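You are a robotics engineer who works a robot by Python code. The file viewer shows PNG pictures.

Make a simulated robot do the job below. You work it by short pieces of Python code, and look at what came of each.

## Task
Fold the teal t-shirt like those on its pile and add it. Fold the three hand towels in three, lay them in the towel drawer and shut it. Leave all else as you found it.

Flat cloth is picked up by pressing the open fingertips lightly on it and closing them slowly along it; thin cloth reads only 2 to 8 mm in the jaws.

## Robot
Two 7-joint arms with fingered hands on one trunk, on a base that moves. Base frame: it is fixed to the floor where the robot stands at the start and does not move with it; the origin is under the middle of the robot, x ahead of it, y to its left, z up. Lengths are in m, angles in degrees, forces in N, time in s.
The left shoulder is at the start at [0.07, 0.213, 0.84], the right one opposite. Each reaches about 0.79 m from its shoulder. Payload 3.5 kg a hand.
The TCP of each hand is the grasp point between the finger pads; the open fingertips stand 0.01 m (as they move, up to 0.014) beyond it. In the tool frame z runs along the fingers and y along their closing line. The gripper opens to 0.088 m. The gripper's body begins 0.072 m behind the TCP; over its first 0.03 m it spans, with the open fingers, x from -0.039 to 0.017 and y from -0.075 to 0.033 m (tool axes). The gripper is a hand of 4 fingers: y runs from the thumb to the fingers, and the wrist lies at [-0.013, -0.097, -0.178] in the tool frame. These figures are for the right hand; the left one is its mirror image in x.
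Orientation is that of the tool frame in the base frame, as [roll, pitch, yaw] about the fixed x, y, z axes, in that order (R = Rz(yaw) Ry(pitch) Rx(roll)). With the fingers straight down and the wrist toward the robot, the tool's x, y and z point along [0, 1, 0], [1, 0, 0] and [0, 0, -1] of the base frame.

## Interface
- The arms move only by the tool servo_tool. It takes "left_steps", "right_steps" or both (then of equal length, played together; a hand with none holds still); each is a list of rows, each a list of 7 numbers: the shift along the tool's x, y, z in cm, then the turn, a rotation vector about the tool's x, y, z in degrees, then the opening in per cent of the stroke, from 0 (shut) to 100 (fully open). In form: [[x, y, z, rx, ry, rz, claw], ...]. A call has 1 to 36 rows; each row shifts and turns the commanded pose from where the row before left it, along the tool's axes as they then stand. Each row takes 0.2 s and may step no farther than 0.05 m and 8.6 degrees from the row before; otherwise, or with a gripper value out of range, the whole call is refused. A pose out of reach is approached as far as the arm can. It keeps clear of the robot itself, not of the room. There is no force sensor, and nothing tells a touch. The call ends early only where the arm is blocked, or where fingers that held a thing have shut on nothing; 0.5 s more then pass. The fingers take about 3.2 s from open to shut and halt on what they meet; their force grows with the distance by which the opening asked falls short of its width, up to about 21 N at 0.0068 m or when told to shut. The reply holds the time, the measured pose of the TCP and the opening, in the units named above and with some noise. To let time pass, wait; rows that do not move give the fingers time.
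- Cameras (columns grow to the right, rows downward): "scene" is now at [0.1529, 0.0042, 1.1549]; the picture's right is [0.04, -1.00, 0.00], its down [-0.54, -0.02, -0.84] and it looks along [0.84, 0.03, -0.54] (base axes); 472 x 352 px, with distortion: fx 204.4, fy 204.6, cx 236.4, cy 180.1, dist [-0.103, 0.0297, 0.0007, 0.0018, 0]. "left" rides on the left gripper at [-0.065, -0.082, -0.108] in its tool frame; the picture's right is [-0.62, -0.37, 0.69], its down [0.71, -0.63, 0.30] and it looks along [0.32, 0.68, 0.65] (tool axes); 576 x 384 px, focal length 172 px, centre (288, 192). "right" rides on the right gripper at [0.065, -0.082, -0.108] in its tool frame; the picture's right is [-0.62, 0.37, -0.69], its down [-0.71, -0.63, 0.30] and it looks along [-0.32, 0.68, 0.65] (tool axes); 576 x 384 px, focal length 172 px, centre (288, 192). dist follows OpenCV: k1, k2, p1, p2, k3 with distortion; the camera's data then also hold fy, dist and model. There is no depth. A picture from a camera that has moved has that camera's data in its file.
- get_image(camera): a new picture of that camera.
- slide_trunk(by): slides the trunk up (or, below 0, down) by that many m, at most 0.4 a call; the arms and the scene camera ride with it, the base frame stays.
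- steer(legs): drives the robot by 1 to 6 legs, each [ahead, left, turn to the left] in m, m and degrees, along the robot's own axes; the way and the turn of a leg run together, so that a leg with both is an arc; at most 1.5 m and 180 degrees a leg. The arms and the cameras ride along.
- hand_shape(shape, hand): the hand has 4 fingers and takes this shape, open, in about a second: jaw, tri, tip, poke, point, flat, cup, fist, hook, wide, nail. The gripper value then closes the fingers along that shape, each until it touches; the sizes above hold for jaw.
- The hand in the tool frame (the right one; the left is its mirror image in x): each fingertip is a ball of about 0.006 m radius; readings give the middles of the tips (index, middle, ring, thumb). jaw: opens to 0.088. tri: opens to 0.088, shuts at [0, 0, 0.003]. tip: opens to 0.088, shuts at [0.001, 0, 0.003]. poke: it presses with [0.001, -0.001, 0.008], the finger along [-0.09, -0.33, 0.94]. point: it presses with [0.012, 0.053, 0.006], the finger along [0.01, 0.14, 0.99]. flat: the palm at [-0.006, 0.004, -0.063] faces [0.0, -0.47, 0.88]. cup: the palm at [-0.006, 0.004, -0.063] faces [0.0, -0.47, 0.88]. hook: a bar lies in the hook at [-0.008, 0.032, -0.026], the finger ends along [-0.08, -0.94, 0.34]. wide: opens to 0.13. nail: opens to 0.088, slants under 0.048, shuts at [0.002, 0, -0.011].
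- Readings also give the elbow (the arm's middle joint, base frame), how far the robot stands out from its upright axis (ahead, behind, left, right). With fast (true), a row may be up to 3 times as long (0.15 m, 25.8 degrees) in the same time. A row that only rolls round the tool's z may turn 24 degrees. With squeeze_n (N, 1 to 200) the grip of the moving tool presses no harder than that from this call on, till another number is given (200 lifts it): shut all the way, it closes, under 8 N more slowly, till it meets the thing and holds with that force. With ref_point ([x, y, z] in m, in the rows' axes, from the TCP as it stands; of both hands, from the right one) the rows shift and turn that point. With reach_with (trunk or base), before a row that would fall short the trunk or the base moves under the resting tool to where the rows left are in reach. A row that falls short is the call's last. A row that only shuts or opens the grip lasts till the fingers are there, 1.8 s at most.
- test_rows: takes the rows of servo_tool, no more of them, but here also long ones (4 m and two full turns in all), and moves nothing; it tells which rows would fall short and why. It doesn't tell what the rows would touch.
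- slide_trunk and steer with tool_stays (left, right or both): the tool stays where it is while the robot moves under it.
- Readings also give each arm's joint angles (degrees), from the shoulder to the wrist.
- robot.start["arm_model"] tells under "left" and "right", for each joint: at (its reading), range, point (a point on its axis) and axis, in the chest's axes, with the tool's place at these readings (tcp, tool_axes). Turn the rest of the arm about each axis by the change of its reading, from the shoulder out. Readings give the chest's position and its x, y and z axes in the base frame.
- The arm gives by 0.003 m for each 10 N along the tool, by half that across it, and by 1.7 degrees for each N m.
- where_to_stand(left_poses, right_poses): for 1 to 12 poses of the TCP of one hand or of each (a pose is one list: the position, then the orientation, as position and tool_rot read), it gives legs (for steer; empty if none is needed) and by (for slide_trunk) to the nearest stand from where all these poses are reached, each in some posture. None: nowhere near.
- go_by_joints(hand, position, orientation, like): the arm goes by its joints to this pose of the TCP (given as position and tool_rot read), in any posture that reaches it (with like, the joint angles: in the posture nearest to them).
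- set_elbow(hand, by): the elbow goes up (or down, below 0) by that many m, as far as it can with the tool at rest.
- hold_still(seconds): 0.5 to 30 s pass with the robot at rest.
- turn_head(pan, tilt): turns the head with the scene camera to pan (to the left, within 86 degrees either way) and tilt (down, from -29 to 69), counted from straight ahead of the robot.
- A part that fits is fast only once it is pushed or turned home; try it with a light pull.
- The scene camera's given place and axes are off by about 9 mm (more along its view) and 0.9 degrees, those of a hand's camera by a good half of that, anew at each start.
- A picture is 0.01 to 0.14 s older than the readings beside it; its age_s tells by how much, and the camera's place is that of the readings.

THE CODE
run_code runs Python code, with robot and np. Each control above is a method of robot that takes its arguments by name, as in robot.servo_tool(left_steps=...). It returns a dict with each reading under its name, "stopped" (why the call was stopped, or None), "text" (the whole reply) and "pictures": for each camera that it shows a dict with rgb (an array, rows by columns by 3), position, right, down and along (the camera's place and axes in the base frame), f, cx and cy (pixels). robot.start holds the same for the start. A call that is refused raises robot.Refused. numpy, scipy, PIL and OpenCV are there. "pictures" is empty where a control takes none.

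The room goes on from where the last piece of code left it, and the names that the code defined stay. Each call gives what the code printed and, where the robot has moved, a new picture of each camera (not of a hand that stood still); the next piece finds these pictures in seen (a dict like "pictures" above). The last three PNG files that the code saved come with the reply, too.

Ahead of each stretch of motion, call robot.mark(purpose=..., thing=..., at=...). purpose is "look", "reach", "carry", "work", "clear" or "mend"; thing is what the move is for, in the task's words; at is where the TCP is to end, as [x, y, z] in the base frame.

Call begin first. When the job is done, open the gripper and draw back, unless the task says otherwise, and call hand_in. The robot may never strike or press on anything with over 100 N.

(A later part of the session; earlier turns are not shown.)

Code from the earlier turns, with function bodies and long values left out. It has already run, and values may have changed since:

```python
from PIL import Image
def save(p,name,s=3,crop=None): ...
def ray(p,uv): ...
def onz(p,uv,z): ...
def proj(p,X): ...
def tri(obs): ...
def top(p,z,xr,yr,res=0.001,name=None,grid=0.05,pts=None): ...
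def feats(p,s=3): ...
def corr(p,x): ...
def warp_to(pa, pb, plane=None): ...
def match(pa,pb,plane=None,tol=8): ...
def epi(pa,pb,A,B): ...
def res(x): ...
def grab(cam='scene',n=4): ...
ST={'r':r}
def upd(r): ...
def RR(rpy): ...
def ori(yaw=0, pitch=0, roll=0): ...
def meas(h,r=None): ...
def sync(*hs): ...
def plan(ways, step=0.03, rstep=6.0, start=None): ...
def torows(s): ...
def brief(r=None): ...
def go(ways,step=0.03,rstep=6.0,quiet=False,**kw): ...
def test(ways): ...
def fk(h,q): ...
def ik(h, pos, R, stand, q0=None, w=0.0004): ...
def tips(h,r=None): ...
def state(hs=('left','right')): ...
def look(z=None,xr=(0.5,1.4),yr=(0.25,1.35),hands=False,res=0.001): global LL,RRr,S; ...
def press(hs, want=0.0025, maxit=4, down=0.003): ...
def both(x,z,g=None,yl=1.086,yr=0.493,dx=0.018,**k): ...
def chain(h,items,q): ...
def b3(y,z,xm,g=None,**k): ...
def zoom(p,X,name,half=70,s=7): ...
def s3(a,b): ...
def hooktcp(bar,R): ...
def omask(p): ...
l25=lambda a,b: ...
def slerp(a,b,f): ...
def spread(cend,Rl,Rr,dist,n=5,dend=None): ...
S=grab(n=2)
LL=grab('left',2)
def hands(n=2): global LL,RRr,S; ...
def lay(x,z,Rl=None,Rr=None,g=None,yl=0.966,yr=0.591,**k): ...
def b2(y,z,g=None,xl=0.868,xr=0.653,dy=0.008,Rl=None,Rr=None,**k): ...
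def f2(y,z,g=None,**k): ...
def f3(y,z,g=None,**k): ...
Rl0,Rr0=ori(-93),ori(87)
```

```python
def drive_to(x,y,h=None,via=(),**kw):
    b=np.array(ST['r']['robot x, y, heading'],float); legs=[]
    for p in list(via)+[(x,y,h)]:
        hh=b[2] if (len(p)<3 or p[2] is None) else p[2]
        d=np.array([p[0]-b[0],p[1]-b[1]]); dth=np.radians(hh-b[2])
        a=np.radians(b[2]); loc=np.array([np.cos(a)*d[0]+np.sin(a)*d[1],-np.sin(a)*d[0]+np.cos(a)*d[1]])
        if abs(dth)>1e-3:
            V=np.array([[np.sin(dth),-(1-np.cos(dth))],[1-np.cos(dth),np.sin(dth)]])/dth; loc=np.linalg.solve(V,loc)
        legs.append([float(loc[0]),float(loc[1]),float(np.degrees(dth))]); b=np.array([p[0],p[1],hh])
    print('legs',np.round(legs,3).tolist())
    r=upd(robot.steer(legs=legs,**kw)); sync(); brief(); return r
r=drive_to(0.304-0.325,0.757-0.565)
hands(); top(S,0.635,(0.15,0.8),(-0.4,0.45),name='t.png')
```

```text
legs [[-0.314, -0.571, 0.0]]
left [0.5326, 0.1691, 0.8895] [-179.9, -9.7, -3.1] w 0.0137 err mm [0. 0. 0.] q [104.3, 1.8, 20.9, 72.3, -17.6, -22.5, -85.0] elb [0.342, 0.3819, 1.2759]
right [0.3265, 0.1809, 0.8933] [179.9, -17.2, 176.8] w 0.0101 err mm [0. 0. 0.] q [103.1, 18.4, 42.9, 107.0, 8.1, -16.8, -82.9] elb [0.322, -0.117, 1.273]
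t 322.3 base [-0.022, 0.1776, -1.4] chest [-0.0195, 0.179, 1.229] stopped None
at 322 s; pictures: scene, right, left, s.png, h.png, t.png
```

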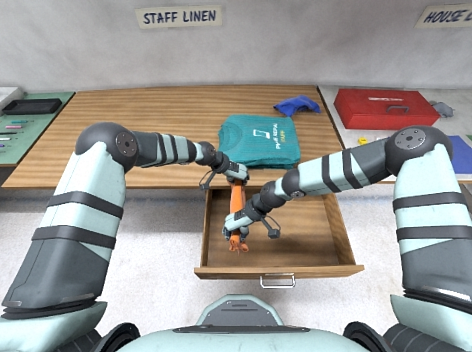

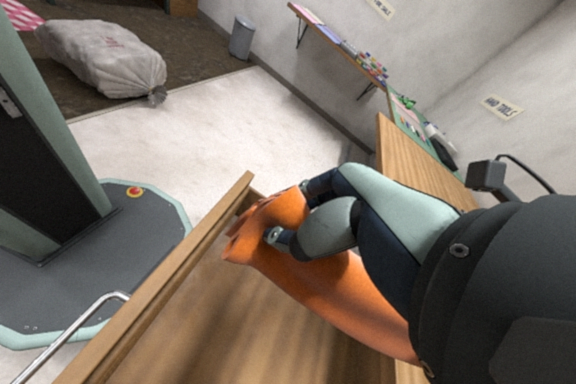

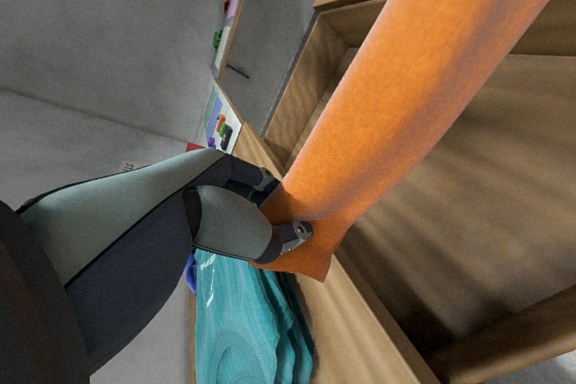

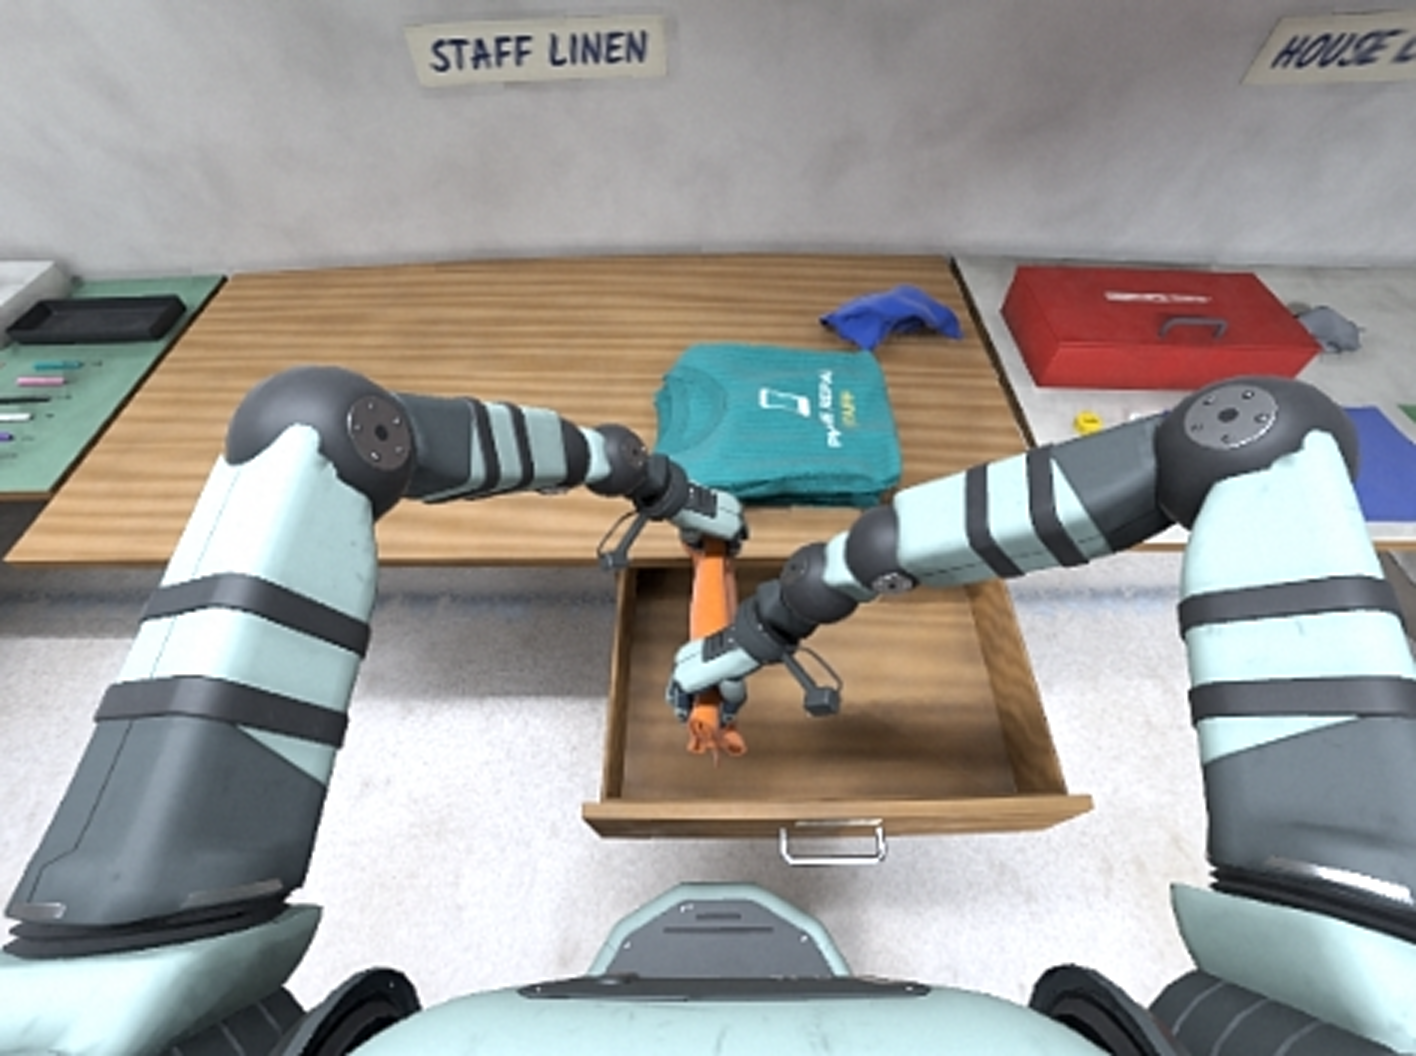

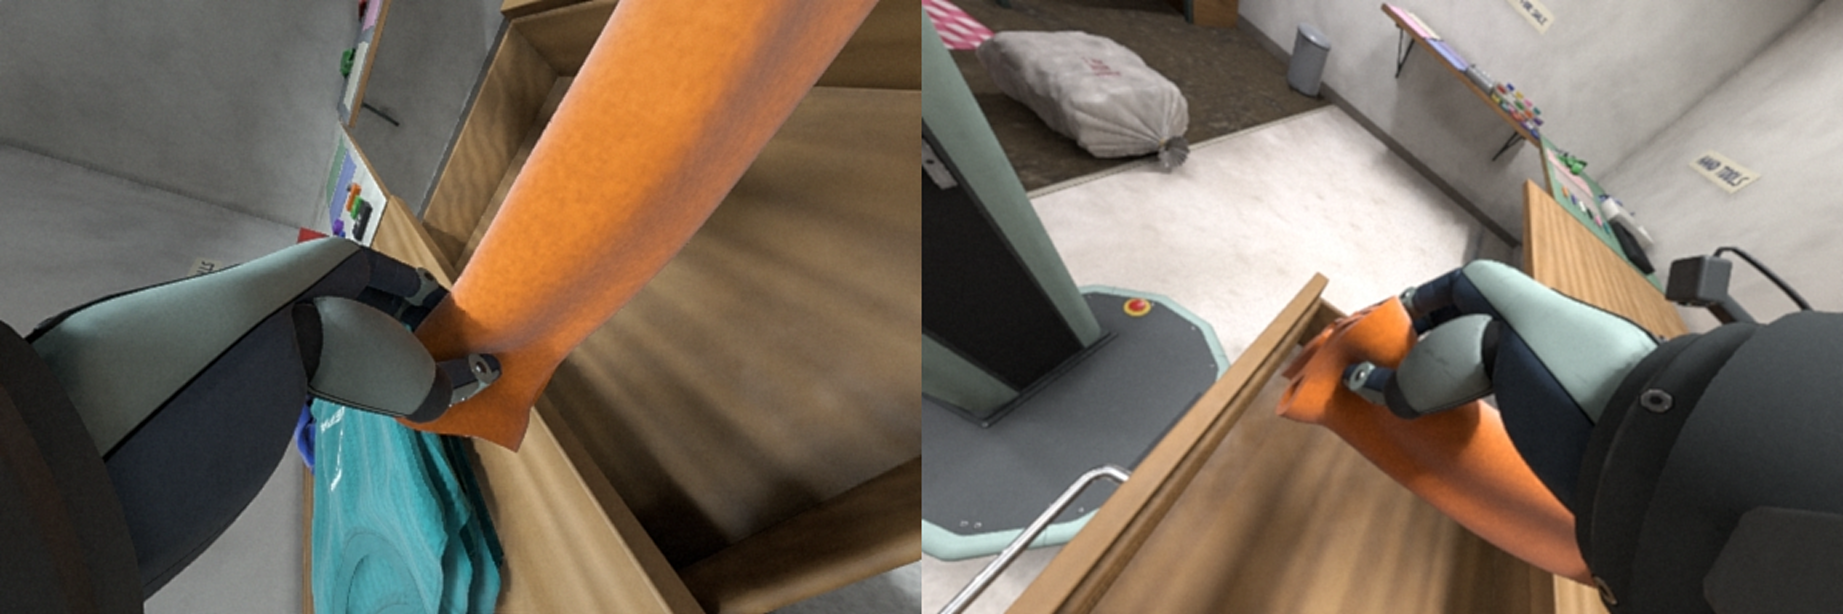

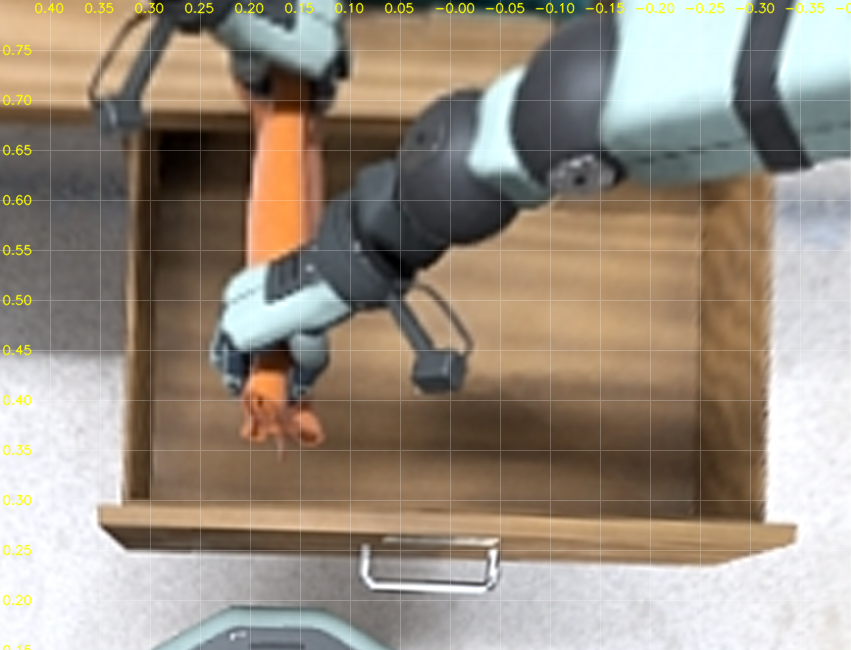

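```python
a=top(S,0.797,(0.45,0.75),(-0.35,0.45),res=0.0006)
b=top(S,0.77,(0.15,0.35),(-0.35,0.45),res=0.0006)
Image.fromarray(np.vstack([a,b])).save('t.png')
c=onz(LL,[(520/1.6,450/1.6)],0.862); print(c)
```

```text
[[0.5568 0.2099 0.862 ]]
at 322 s; pictures: t.png
```

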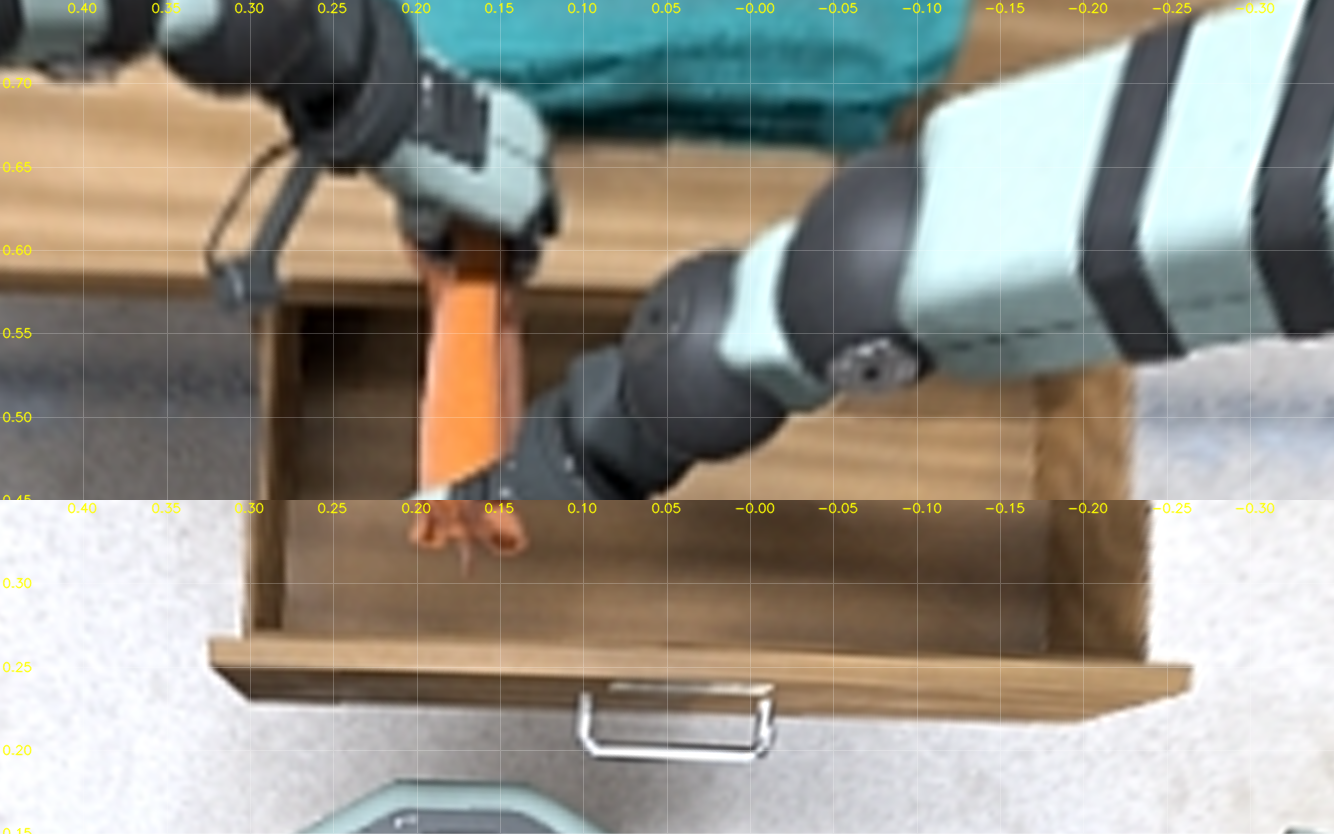

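```python
upd(robot.slide_trunk(by=-0.15)); sync(); brief()
RlD,RrD=ori(-91.5,0,10),ori(88.5,0,17)
go([dict(left=([0.538,0.188,0.675],RlD),right=([0.329,0.194,0.678],RrD),step=0.015)],quiet=True); state()
hands()
```

```text
left [0.5315, 0.1678, 0.741] [-179.8, -9.9, -3.1] w 0.0137 err mm [0. 0. 0.] q [104.3, 1.6, 20.7, 72.1, -17.8, -22.6, -84.8] elb [0.3421, 0.381, 1.1261]
right [0.3256, 0.1792, 0.7451] [179.9, -17.0, 176.8] w 0.0101 err mm [0. 0. 0.] q [103.3, 18.4, 42.8, 107.0, 8.1, -16.8, -82.9] elb [0.321, -0.1169, 1.125]
t 324.6 base [-0.0221, 0.1774, -1.4] chest [-0.0218, 0.1775, 1.0794] stopped None
left cmd z 0.6750 err [-1.   0.8 -1.9] rot [-0.  -0.2  0.2] tipz [0.6694 0.6716 0.6773 0.6705] w 0.0137
right cmd z 0.6780 err [ 1.1  1.  -1.4] rot [-0.  -0.1  0.1] tipz [0.6749 0.6723 0.6697 0.6744] w 0.0101
at 326 s; pictures: scene, right, left, s.png, h.png
```

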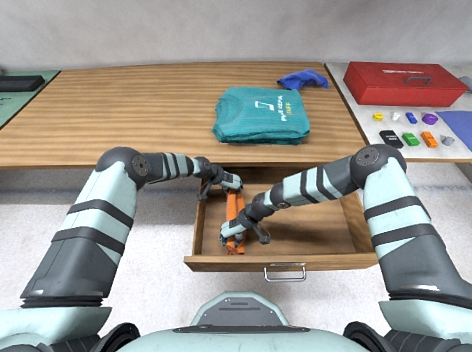

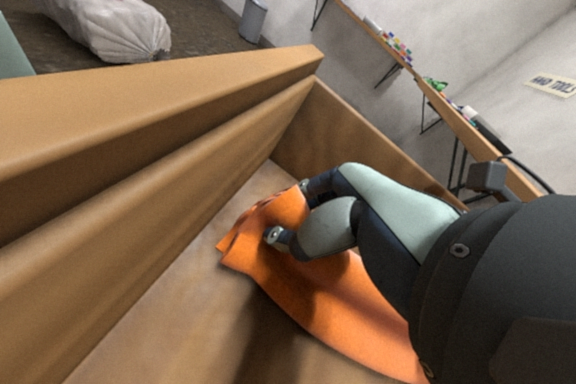

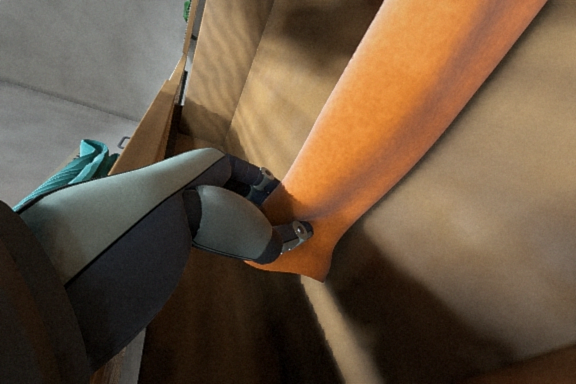

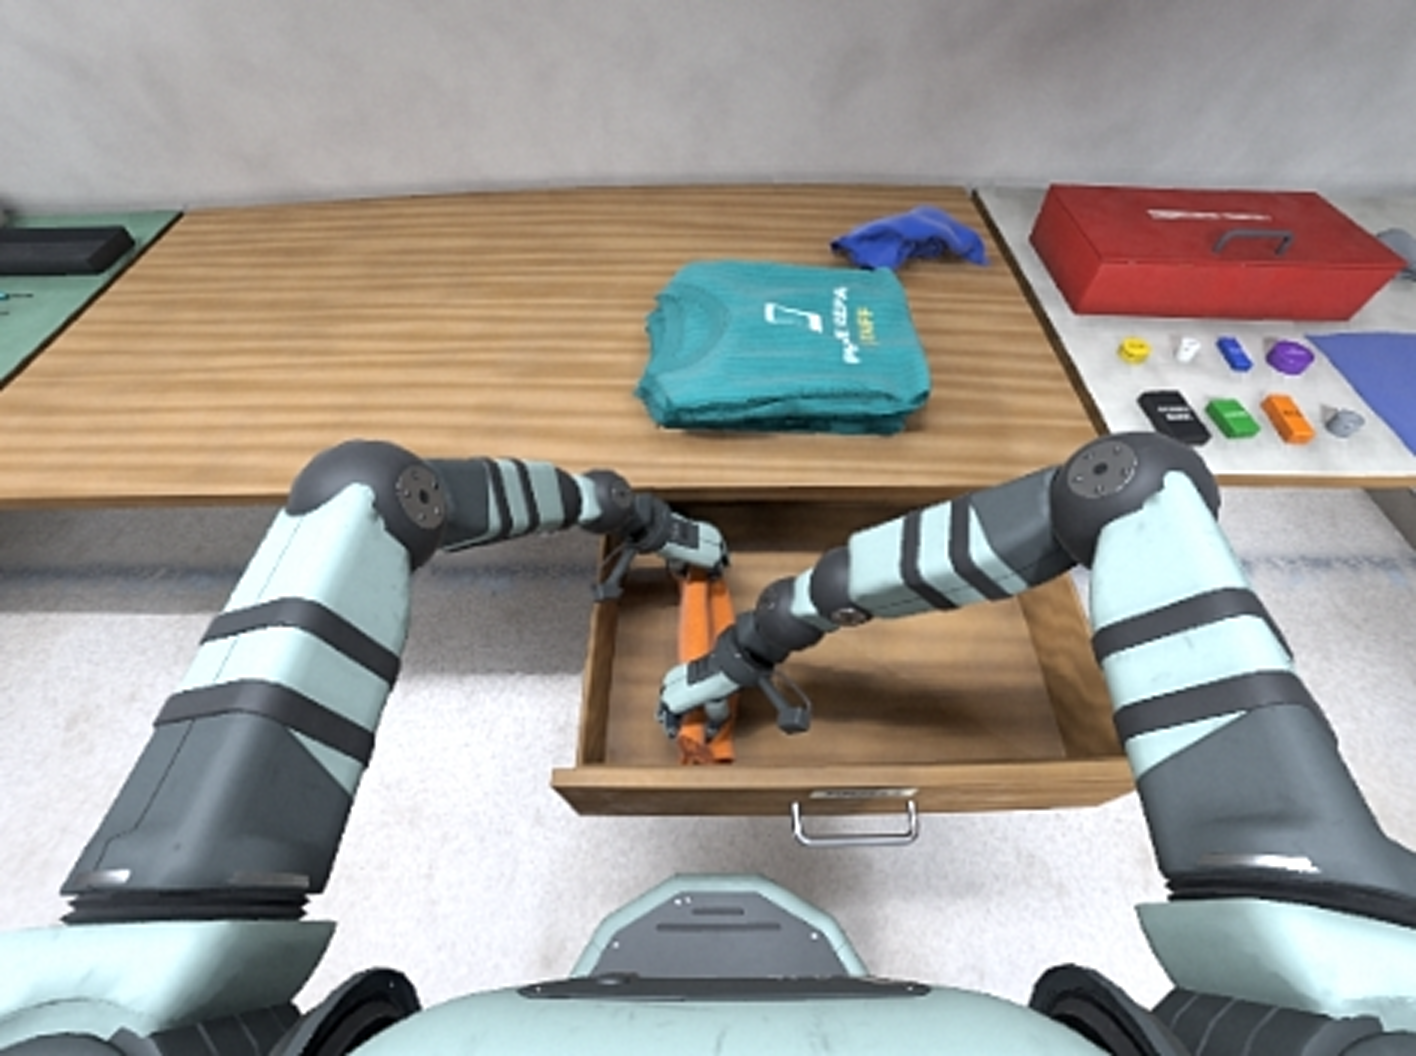

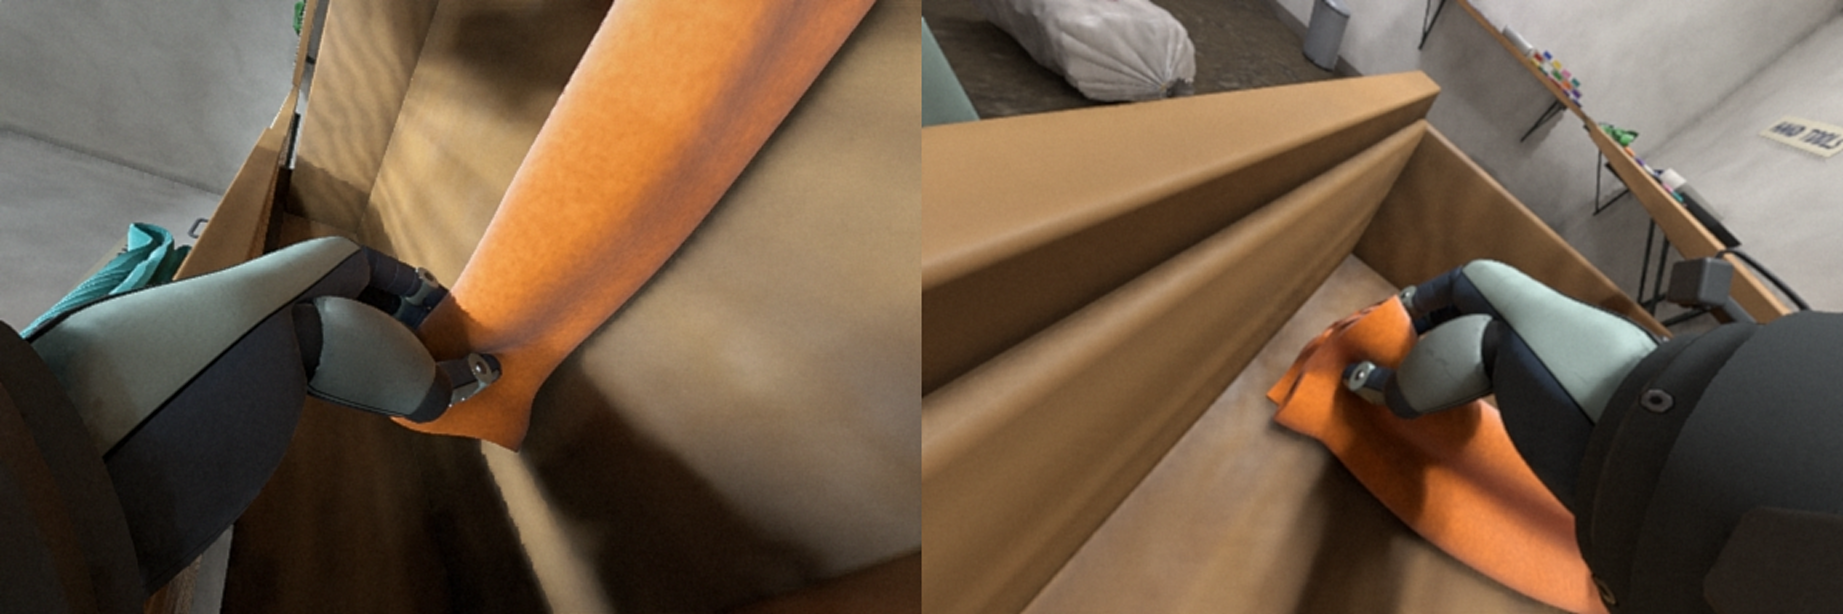

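```python
go([dict(left=([0.540,0.177,0.657],),right=([0.330,0.183,0.661],),step=0.007)],quiet=True); state()
hands()
```

```text
left cmd z 0.6570 err [-1.2 -0.6  1.6] rot [-0.2 -0.   0.3] tipz [0.6546 0.6572 0.6629 0.656 ] w 0.0126
right cmd z 0.6610 err [1.7 1.2 0.6] rot [-0.1 -0.3  0.1] tipz [0.6599 0.6574 0.6548 0.6594] w 0.0101
at 327 s; pictures: scene, right, left, s.png, h.png
```

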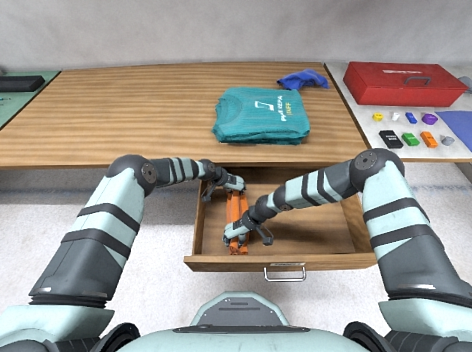

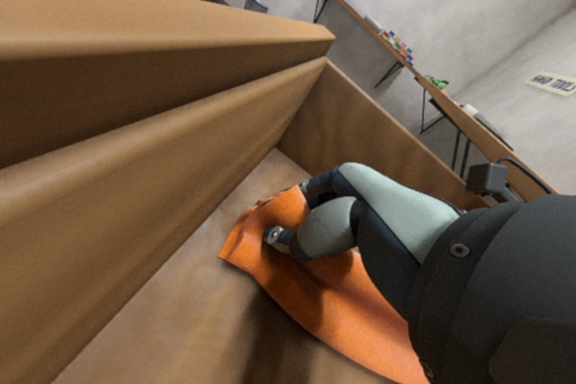

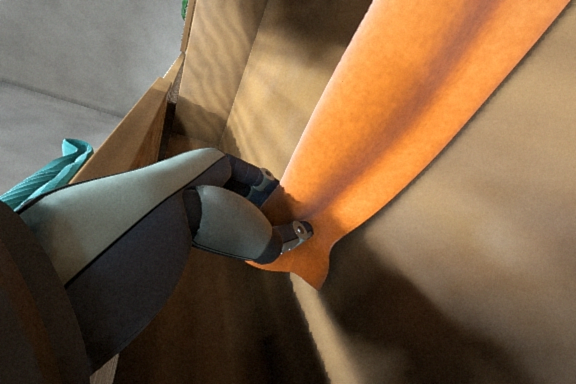

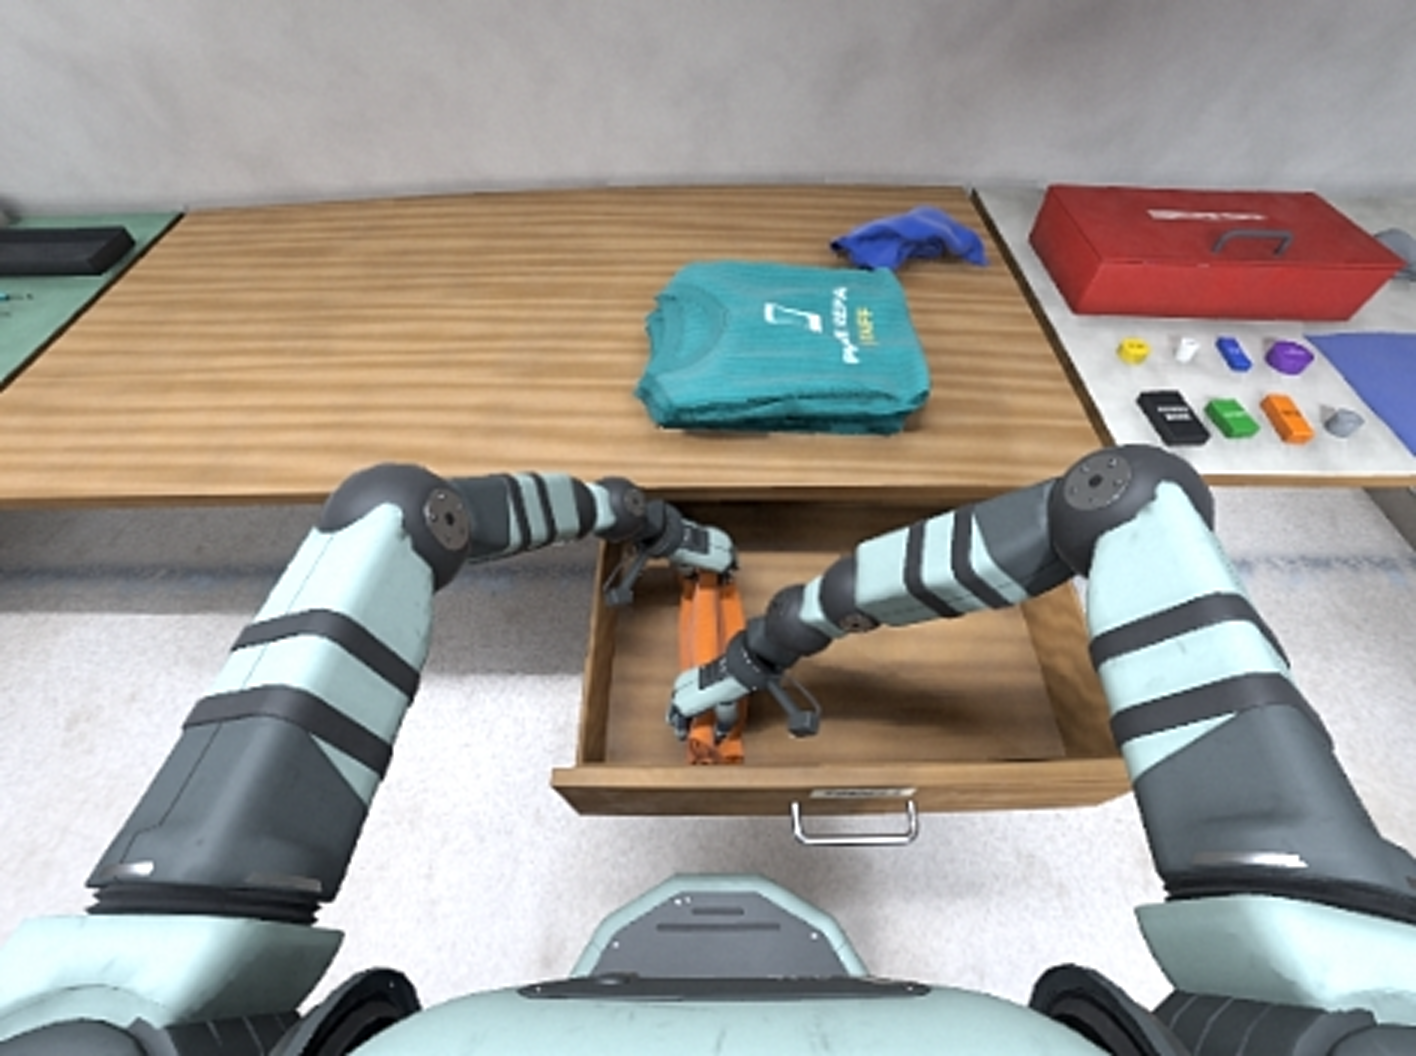

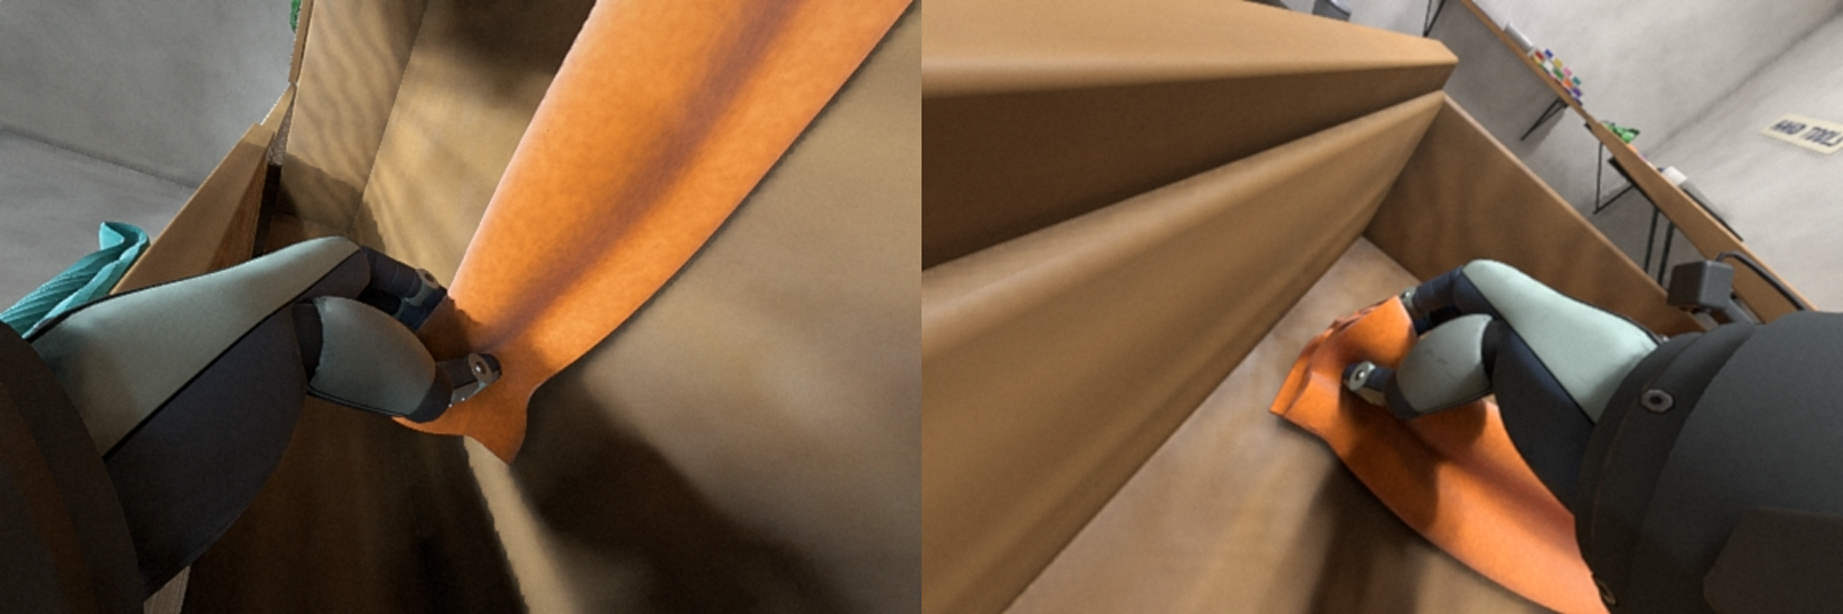

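```python
robot.mark(purpose='work',thing='orange hand towel',at=[0.54,0.177,0.655])
go([dict(left=([0.540,0.177,0.655],None,15),right=([0.330,0.183,0.659],None,15),n=2),
    dict(left=(None,None,100),right=(None,None,100),n=14),dict(left=(None,),n=2)],quiet=True); state()
hands()
```

```text
left cmd z 0.6550 err [-0.3  0.3 -1. ] rot [-0.   0.1  0.1] tipz [0.6509 0.6523 0.6584 0.6527] w 0.0806
right cmd z 0.6590 err [-0.8  0.8 -1.4] rot [-0.   0.   0.1] tipz [0.6563 0.6522 0.6502 0.6566] w 0.0767
at 344 s; pictures: scene, right, left, s.png, h.png
```

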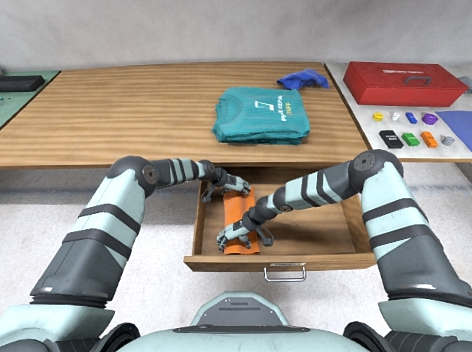

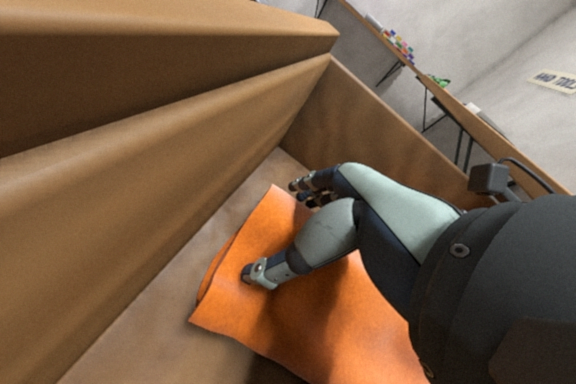

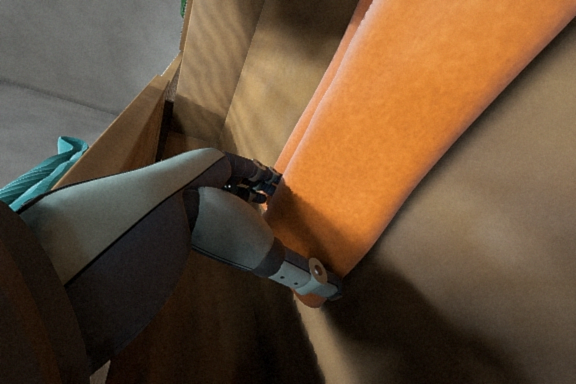

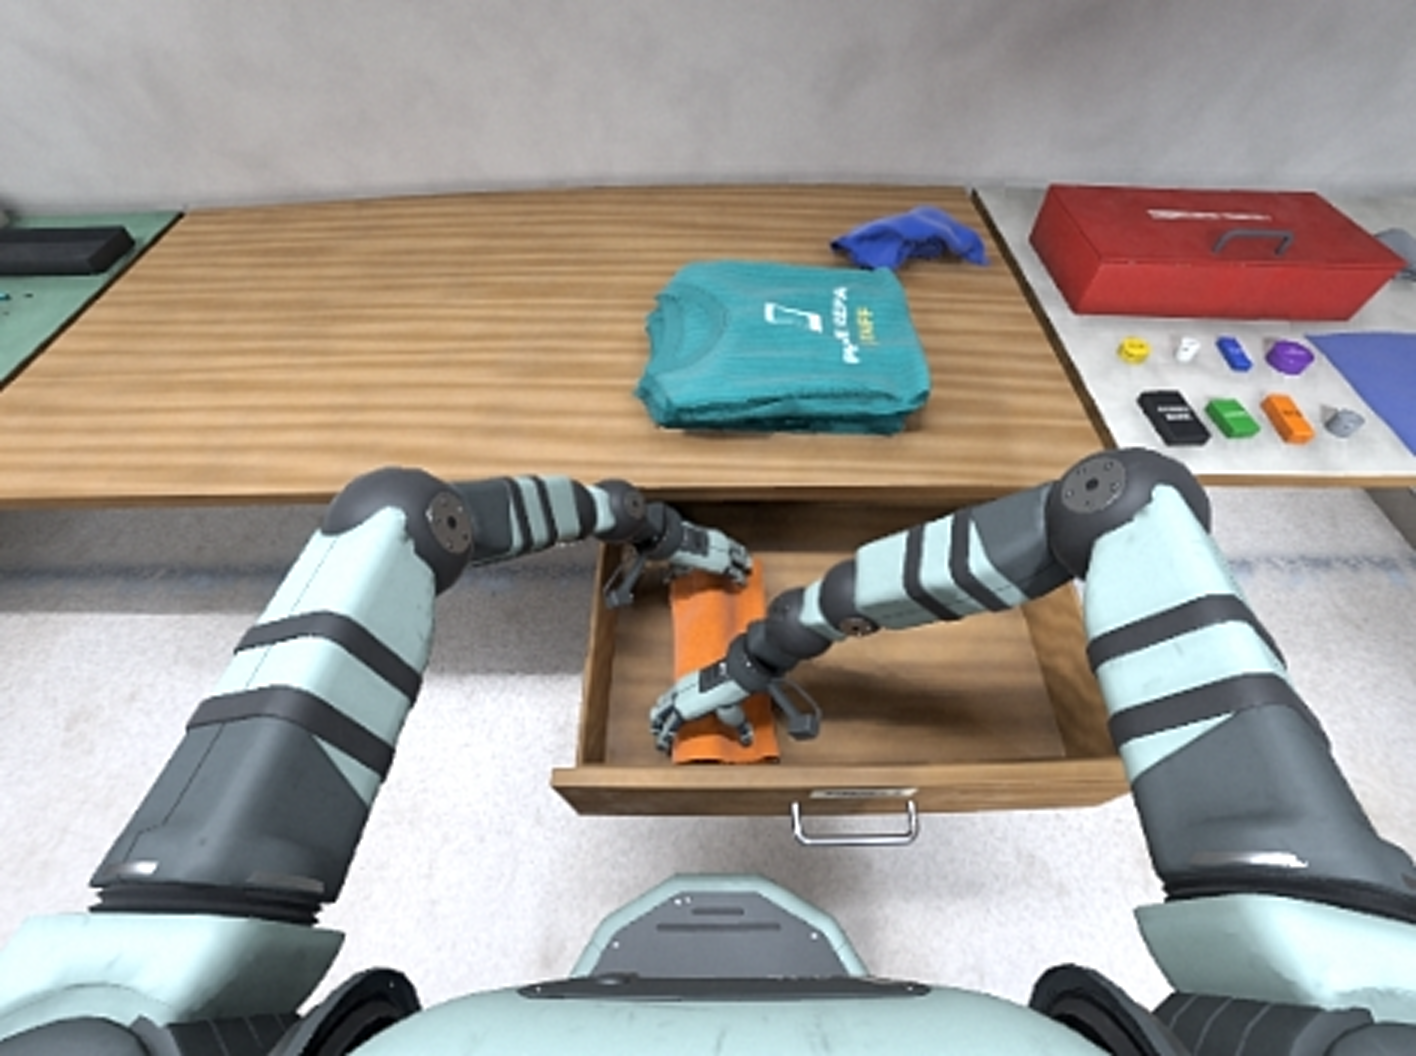

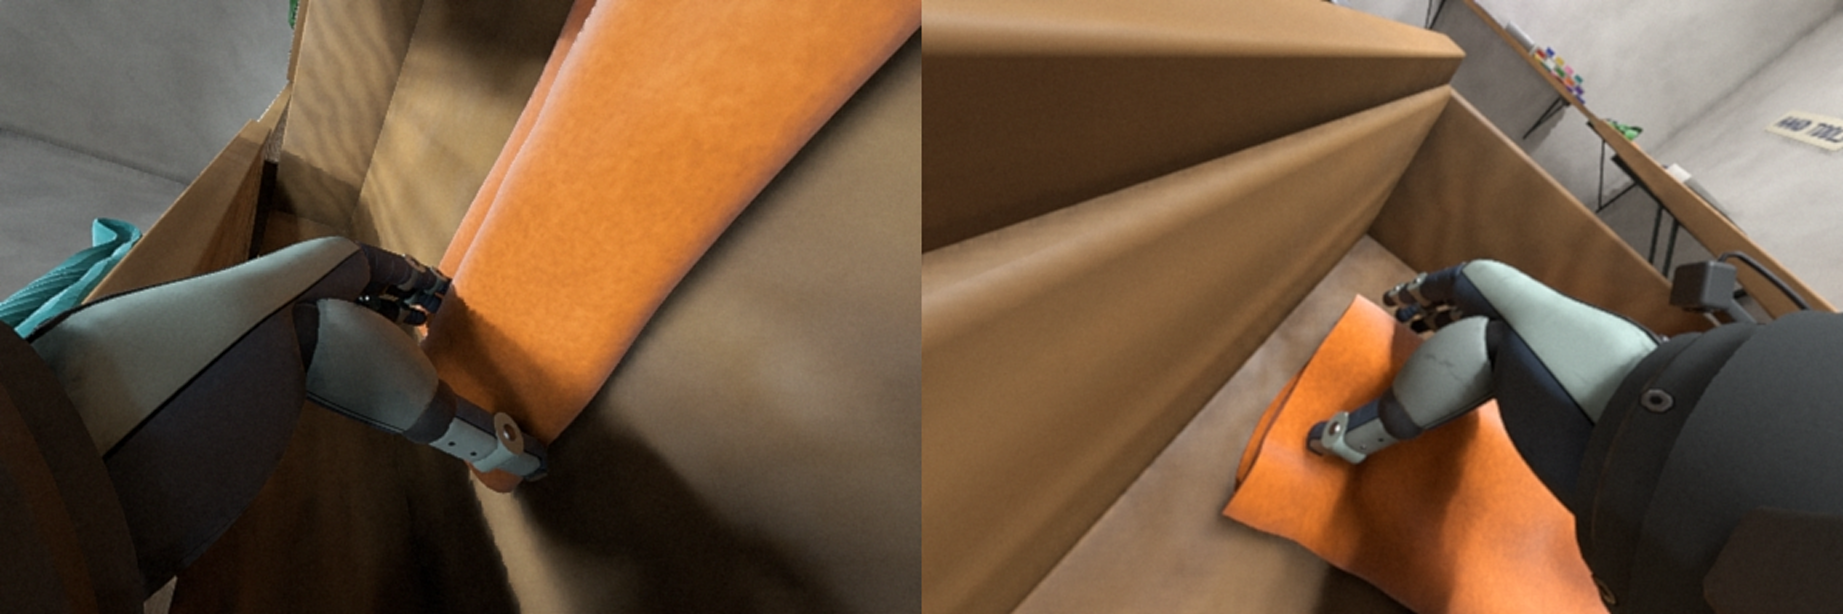

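```python
robot.mark(purpose='clear',thing='orange hand towel',at=[0.53,0.19,0.76])
go([dict(left=([0.538,0.177,0.69],),right=([0.332,0.181,0.694],),step=0.018),
    dict(left=([0.53,0.20,0.76],),right=([0.335,0.12,0.764],))],quiet=True); state()
hands(3); top(S,0.65,(0.2,0.7),(-0.1,0.4),res=0.0006,name='t.png')
```

```text
left cmd z 0.7600 err [-0.2  0.4 -0.6] rot [-0.   0.1  0.1] tipz [0.7563 0.7577 0.7638 0.7581] w 0.0806
right cmd z 0.7640 err [-0.9  0.5 -1.6] rot [-0.2 -0.   0.2] tipz [0.7612 0.7571 0.755  0.7617] w 0.0812
at 347 s; pictures: scene, right, left, s.png, h.png, t.png
```

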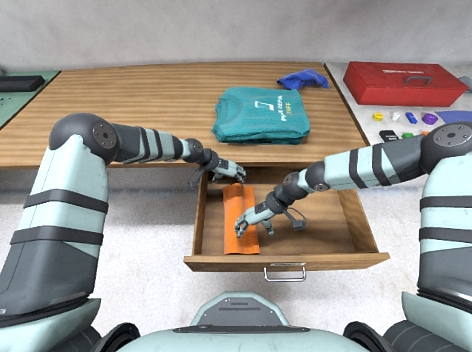

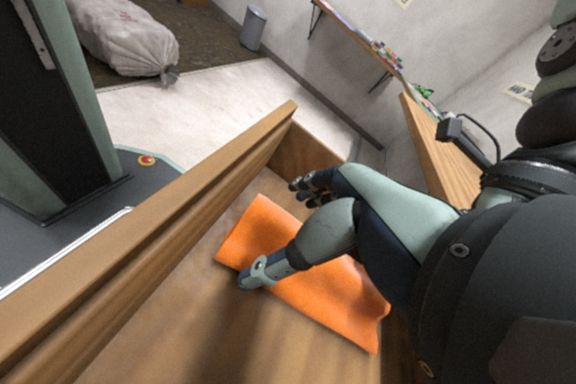

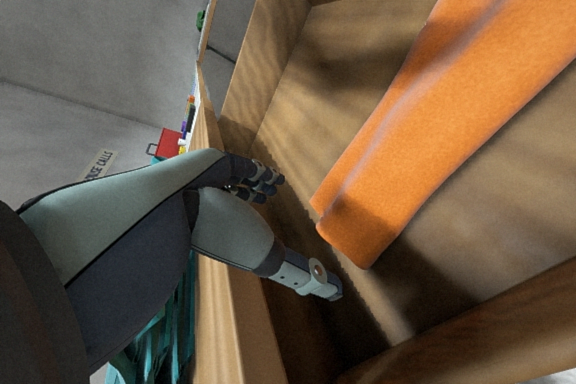

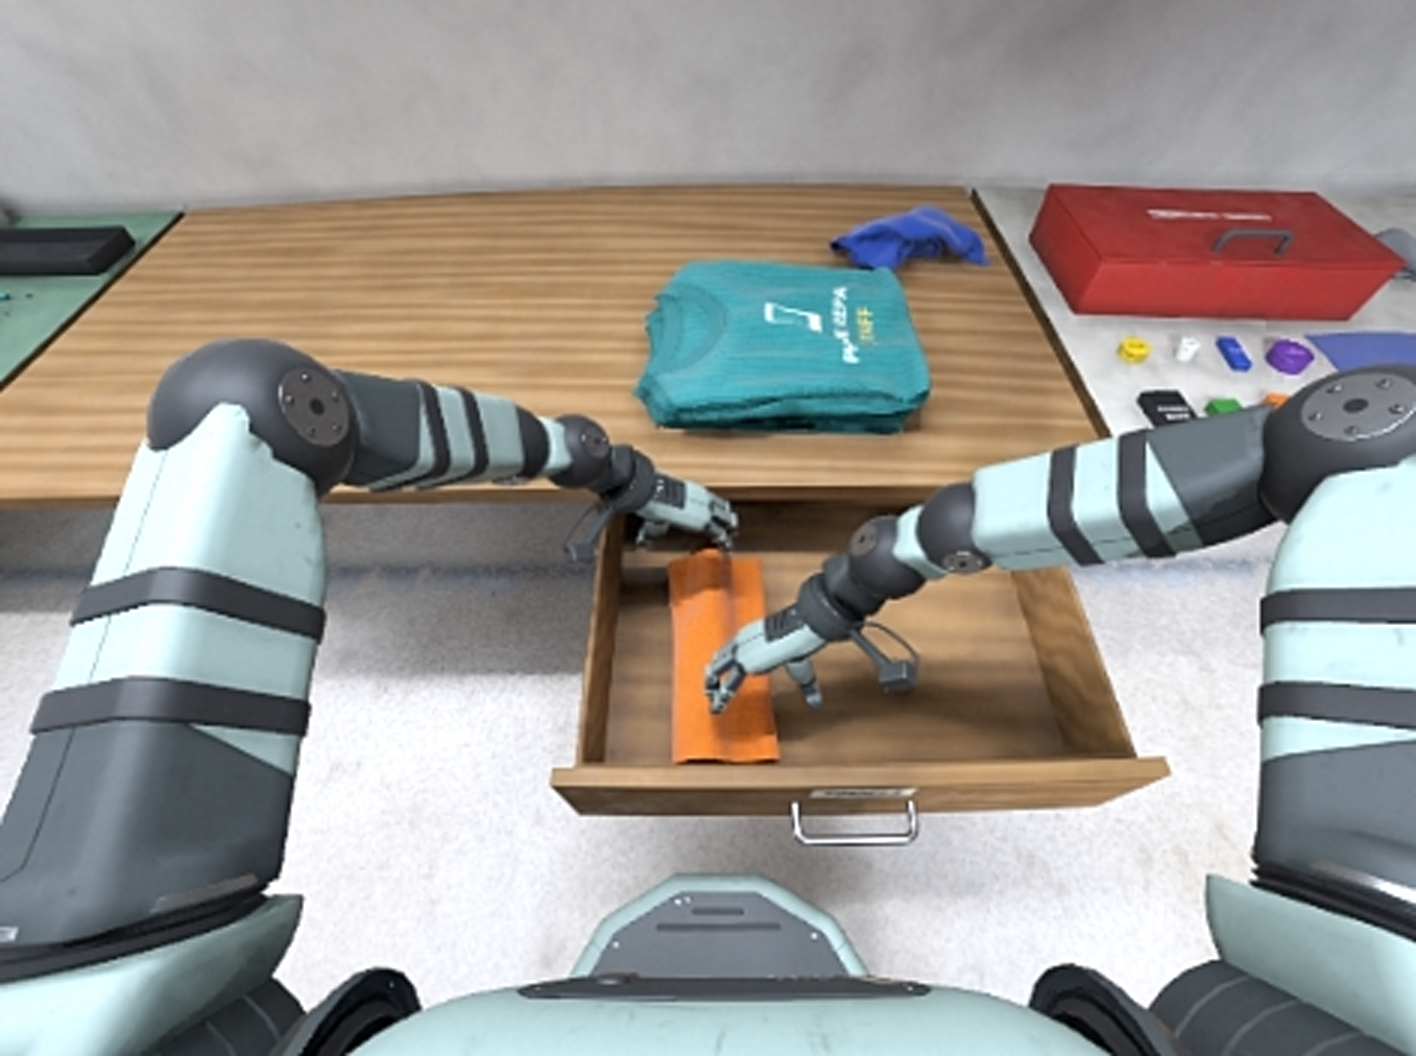

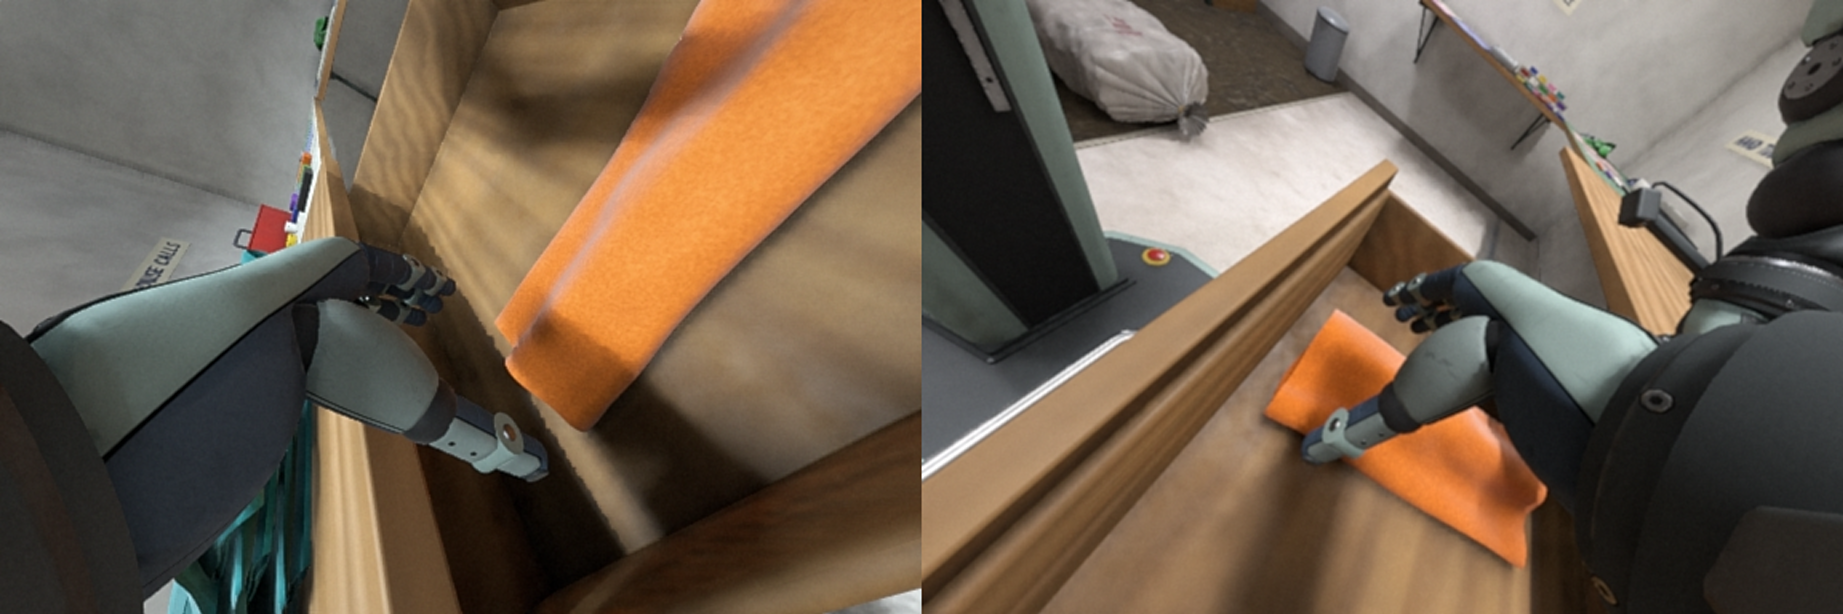

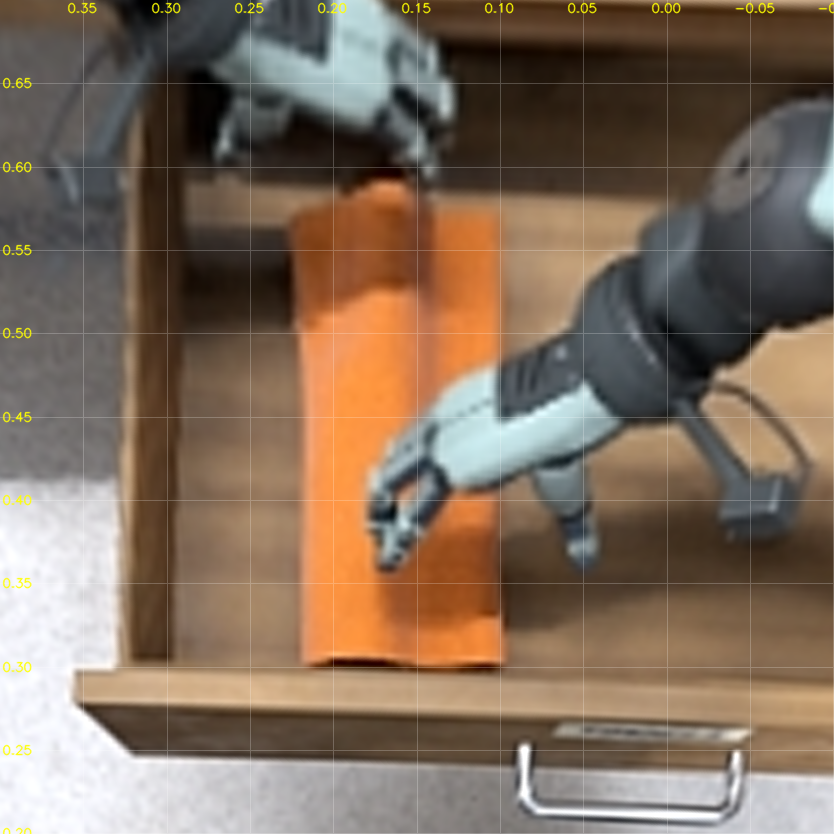

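```python
RRr=grab('right',4); LL=grab('left',4)
m1=zoom(RRr,[0.5,0.16,0.65],'a.png',half=70,s=7)
m2=zoom(LL,[0.55,0.16,0.65],'b.png',half=80,s=6)
m3=zoom(S,[0.44,0.16,0.65],'c.png',half=45,s=11)
```

```text
a.png origin 273 216 scale 7
b.png origin 253 137 scale 6
c.png origin 194 170 scale 11
at 349 s; pictures: a.png, b.png, c.png
```

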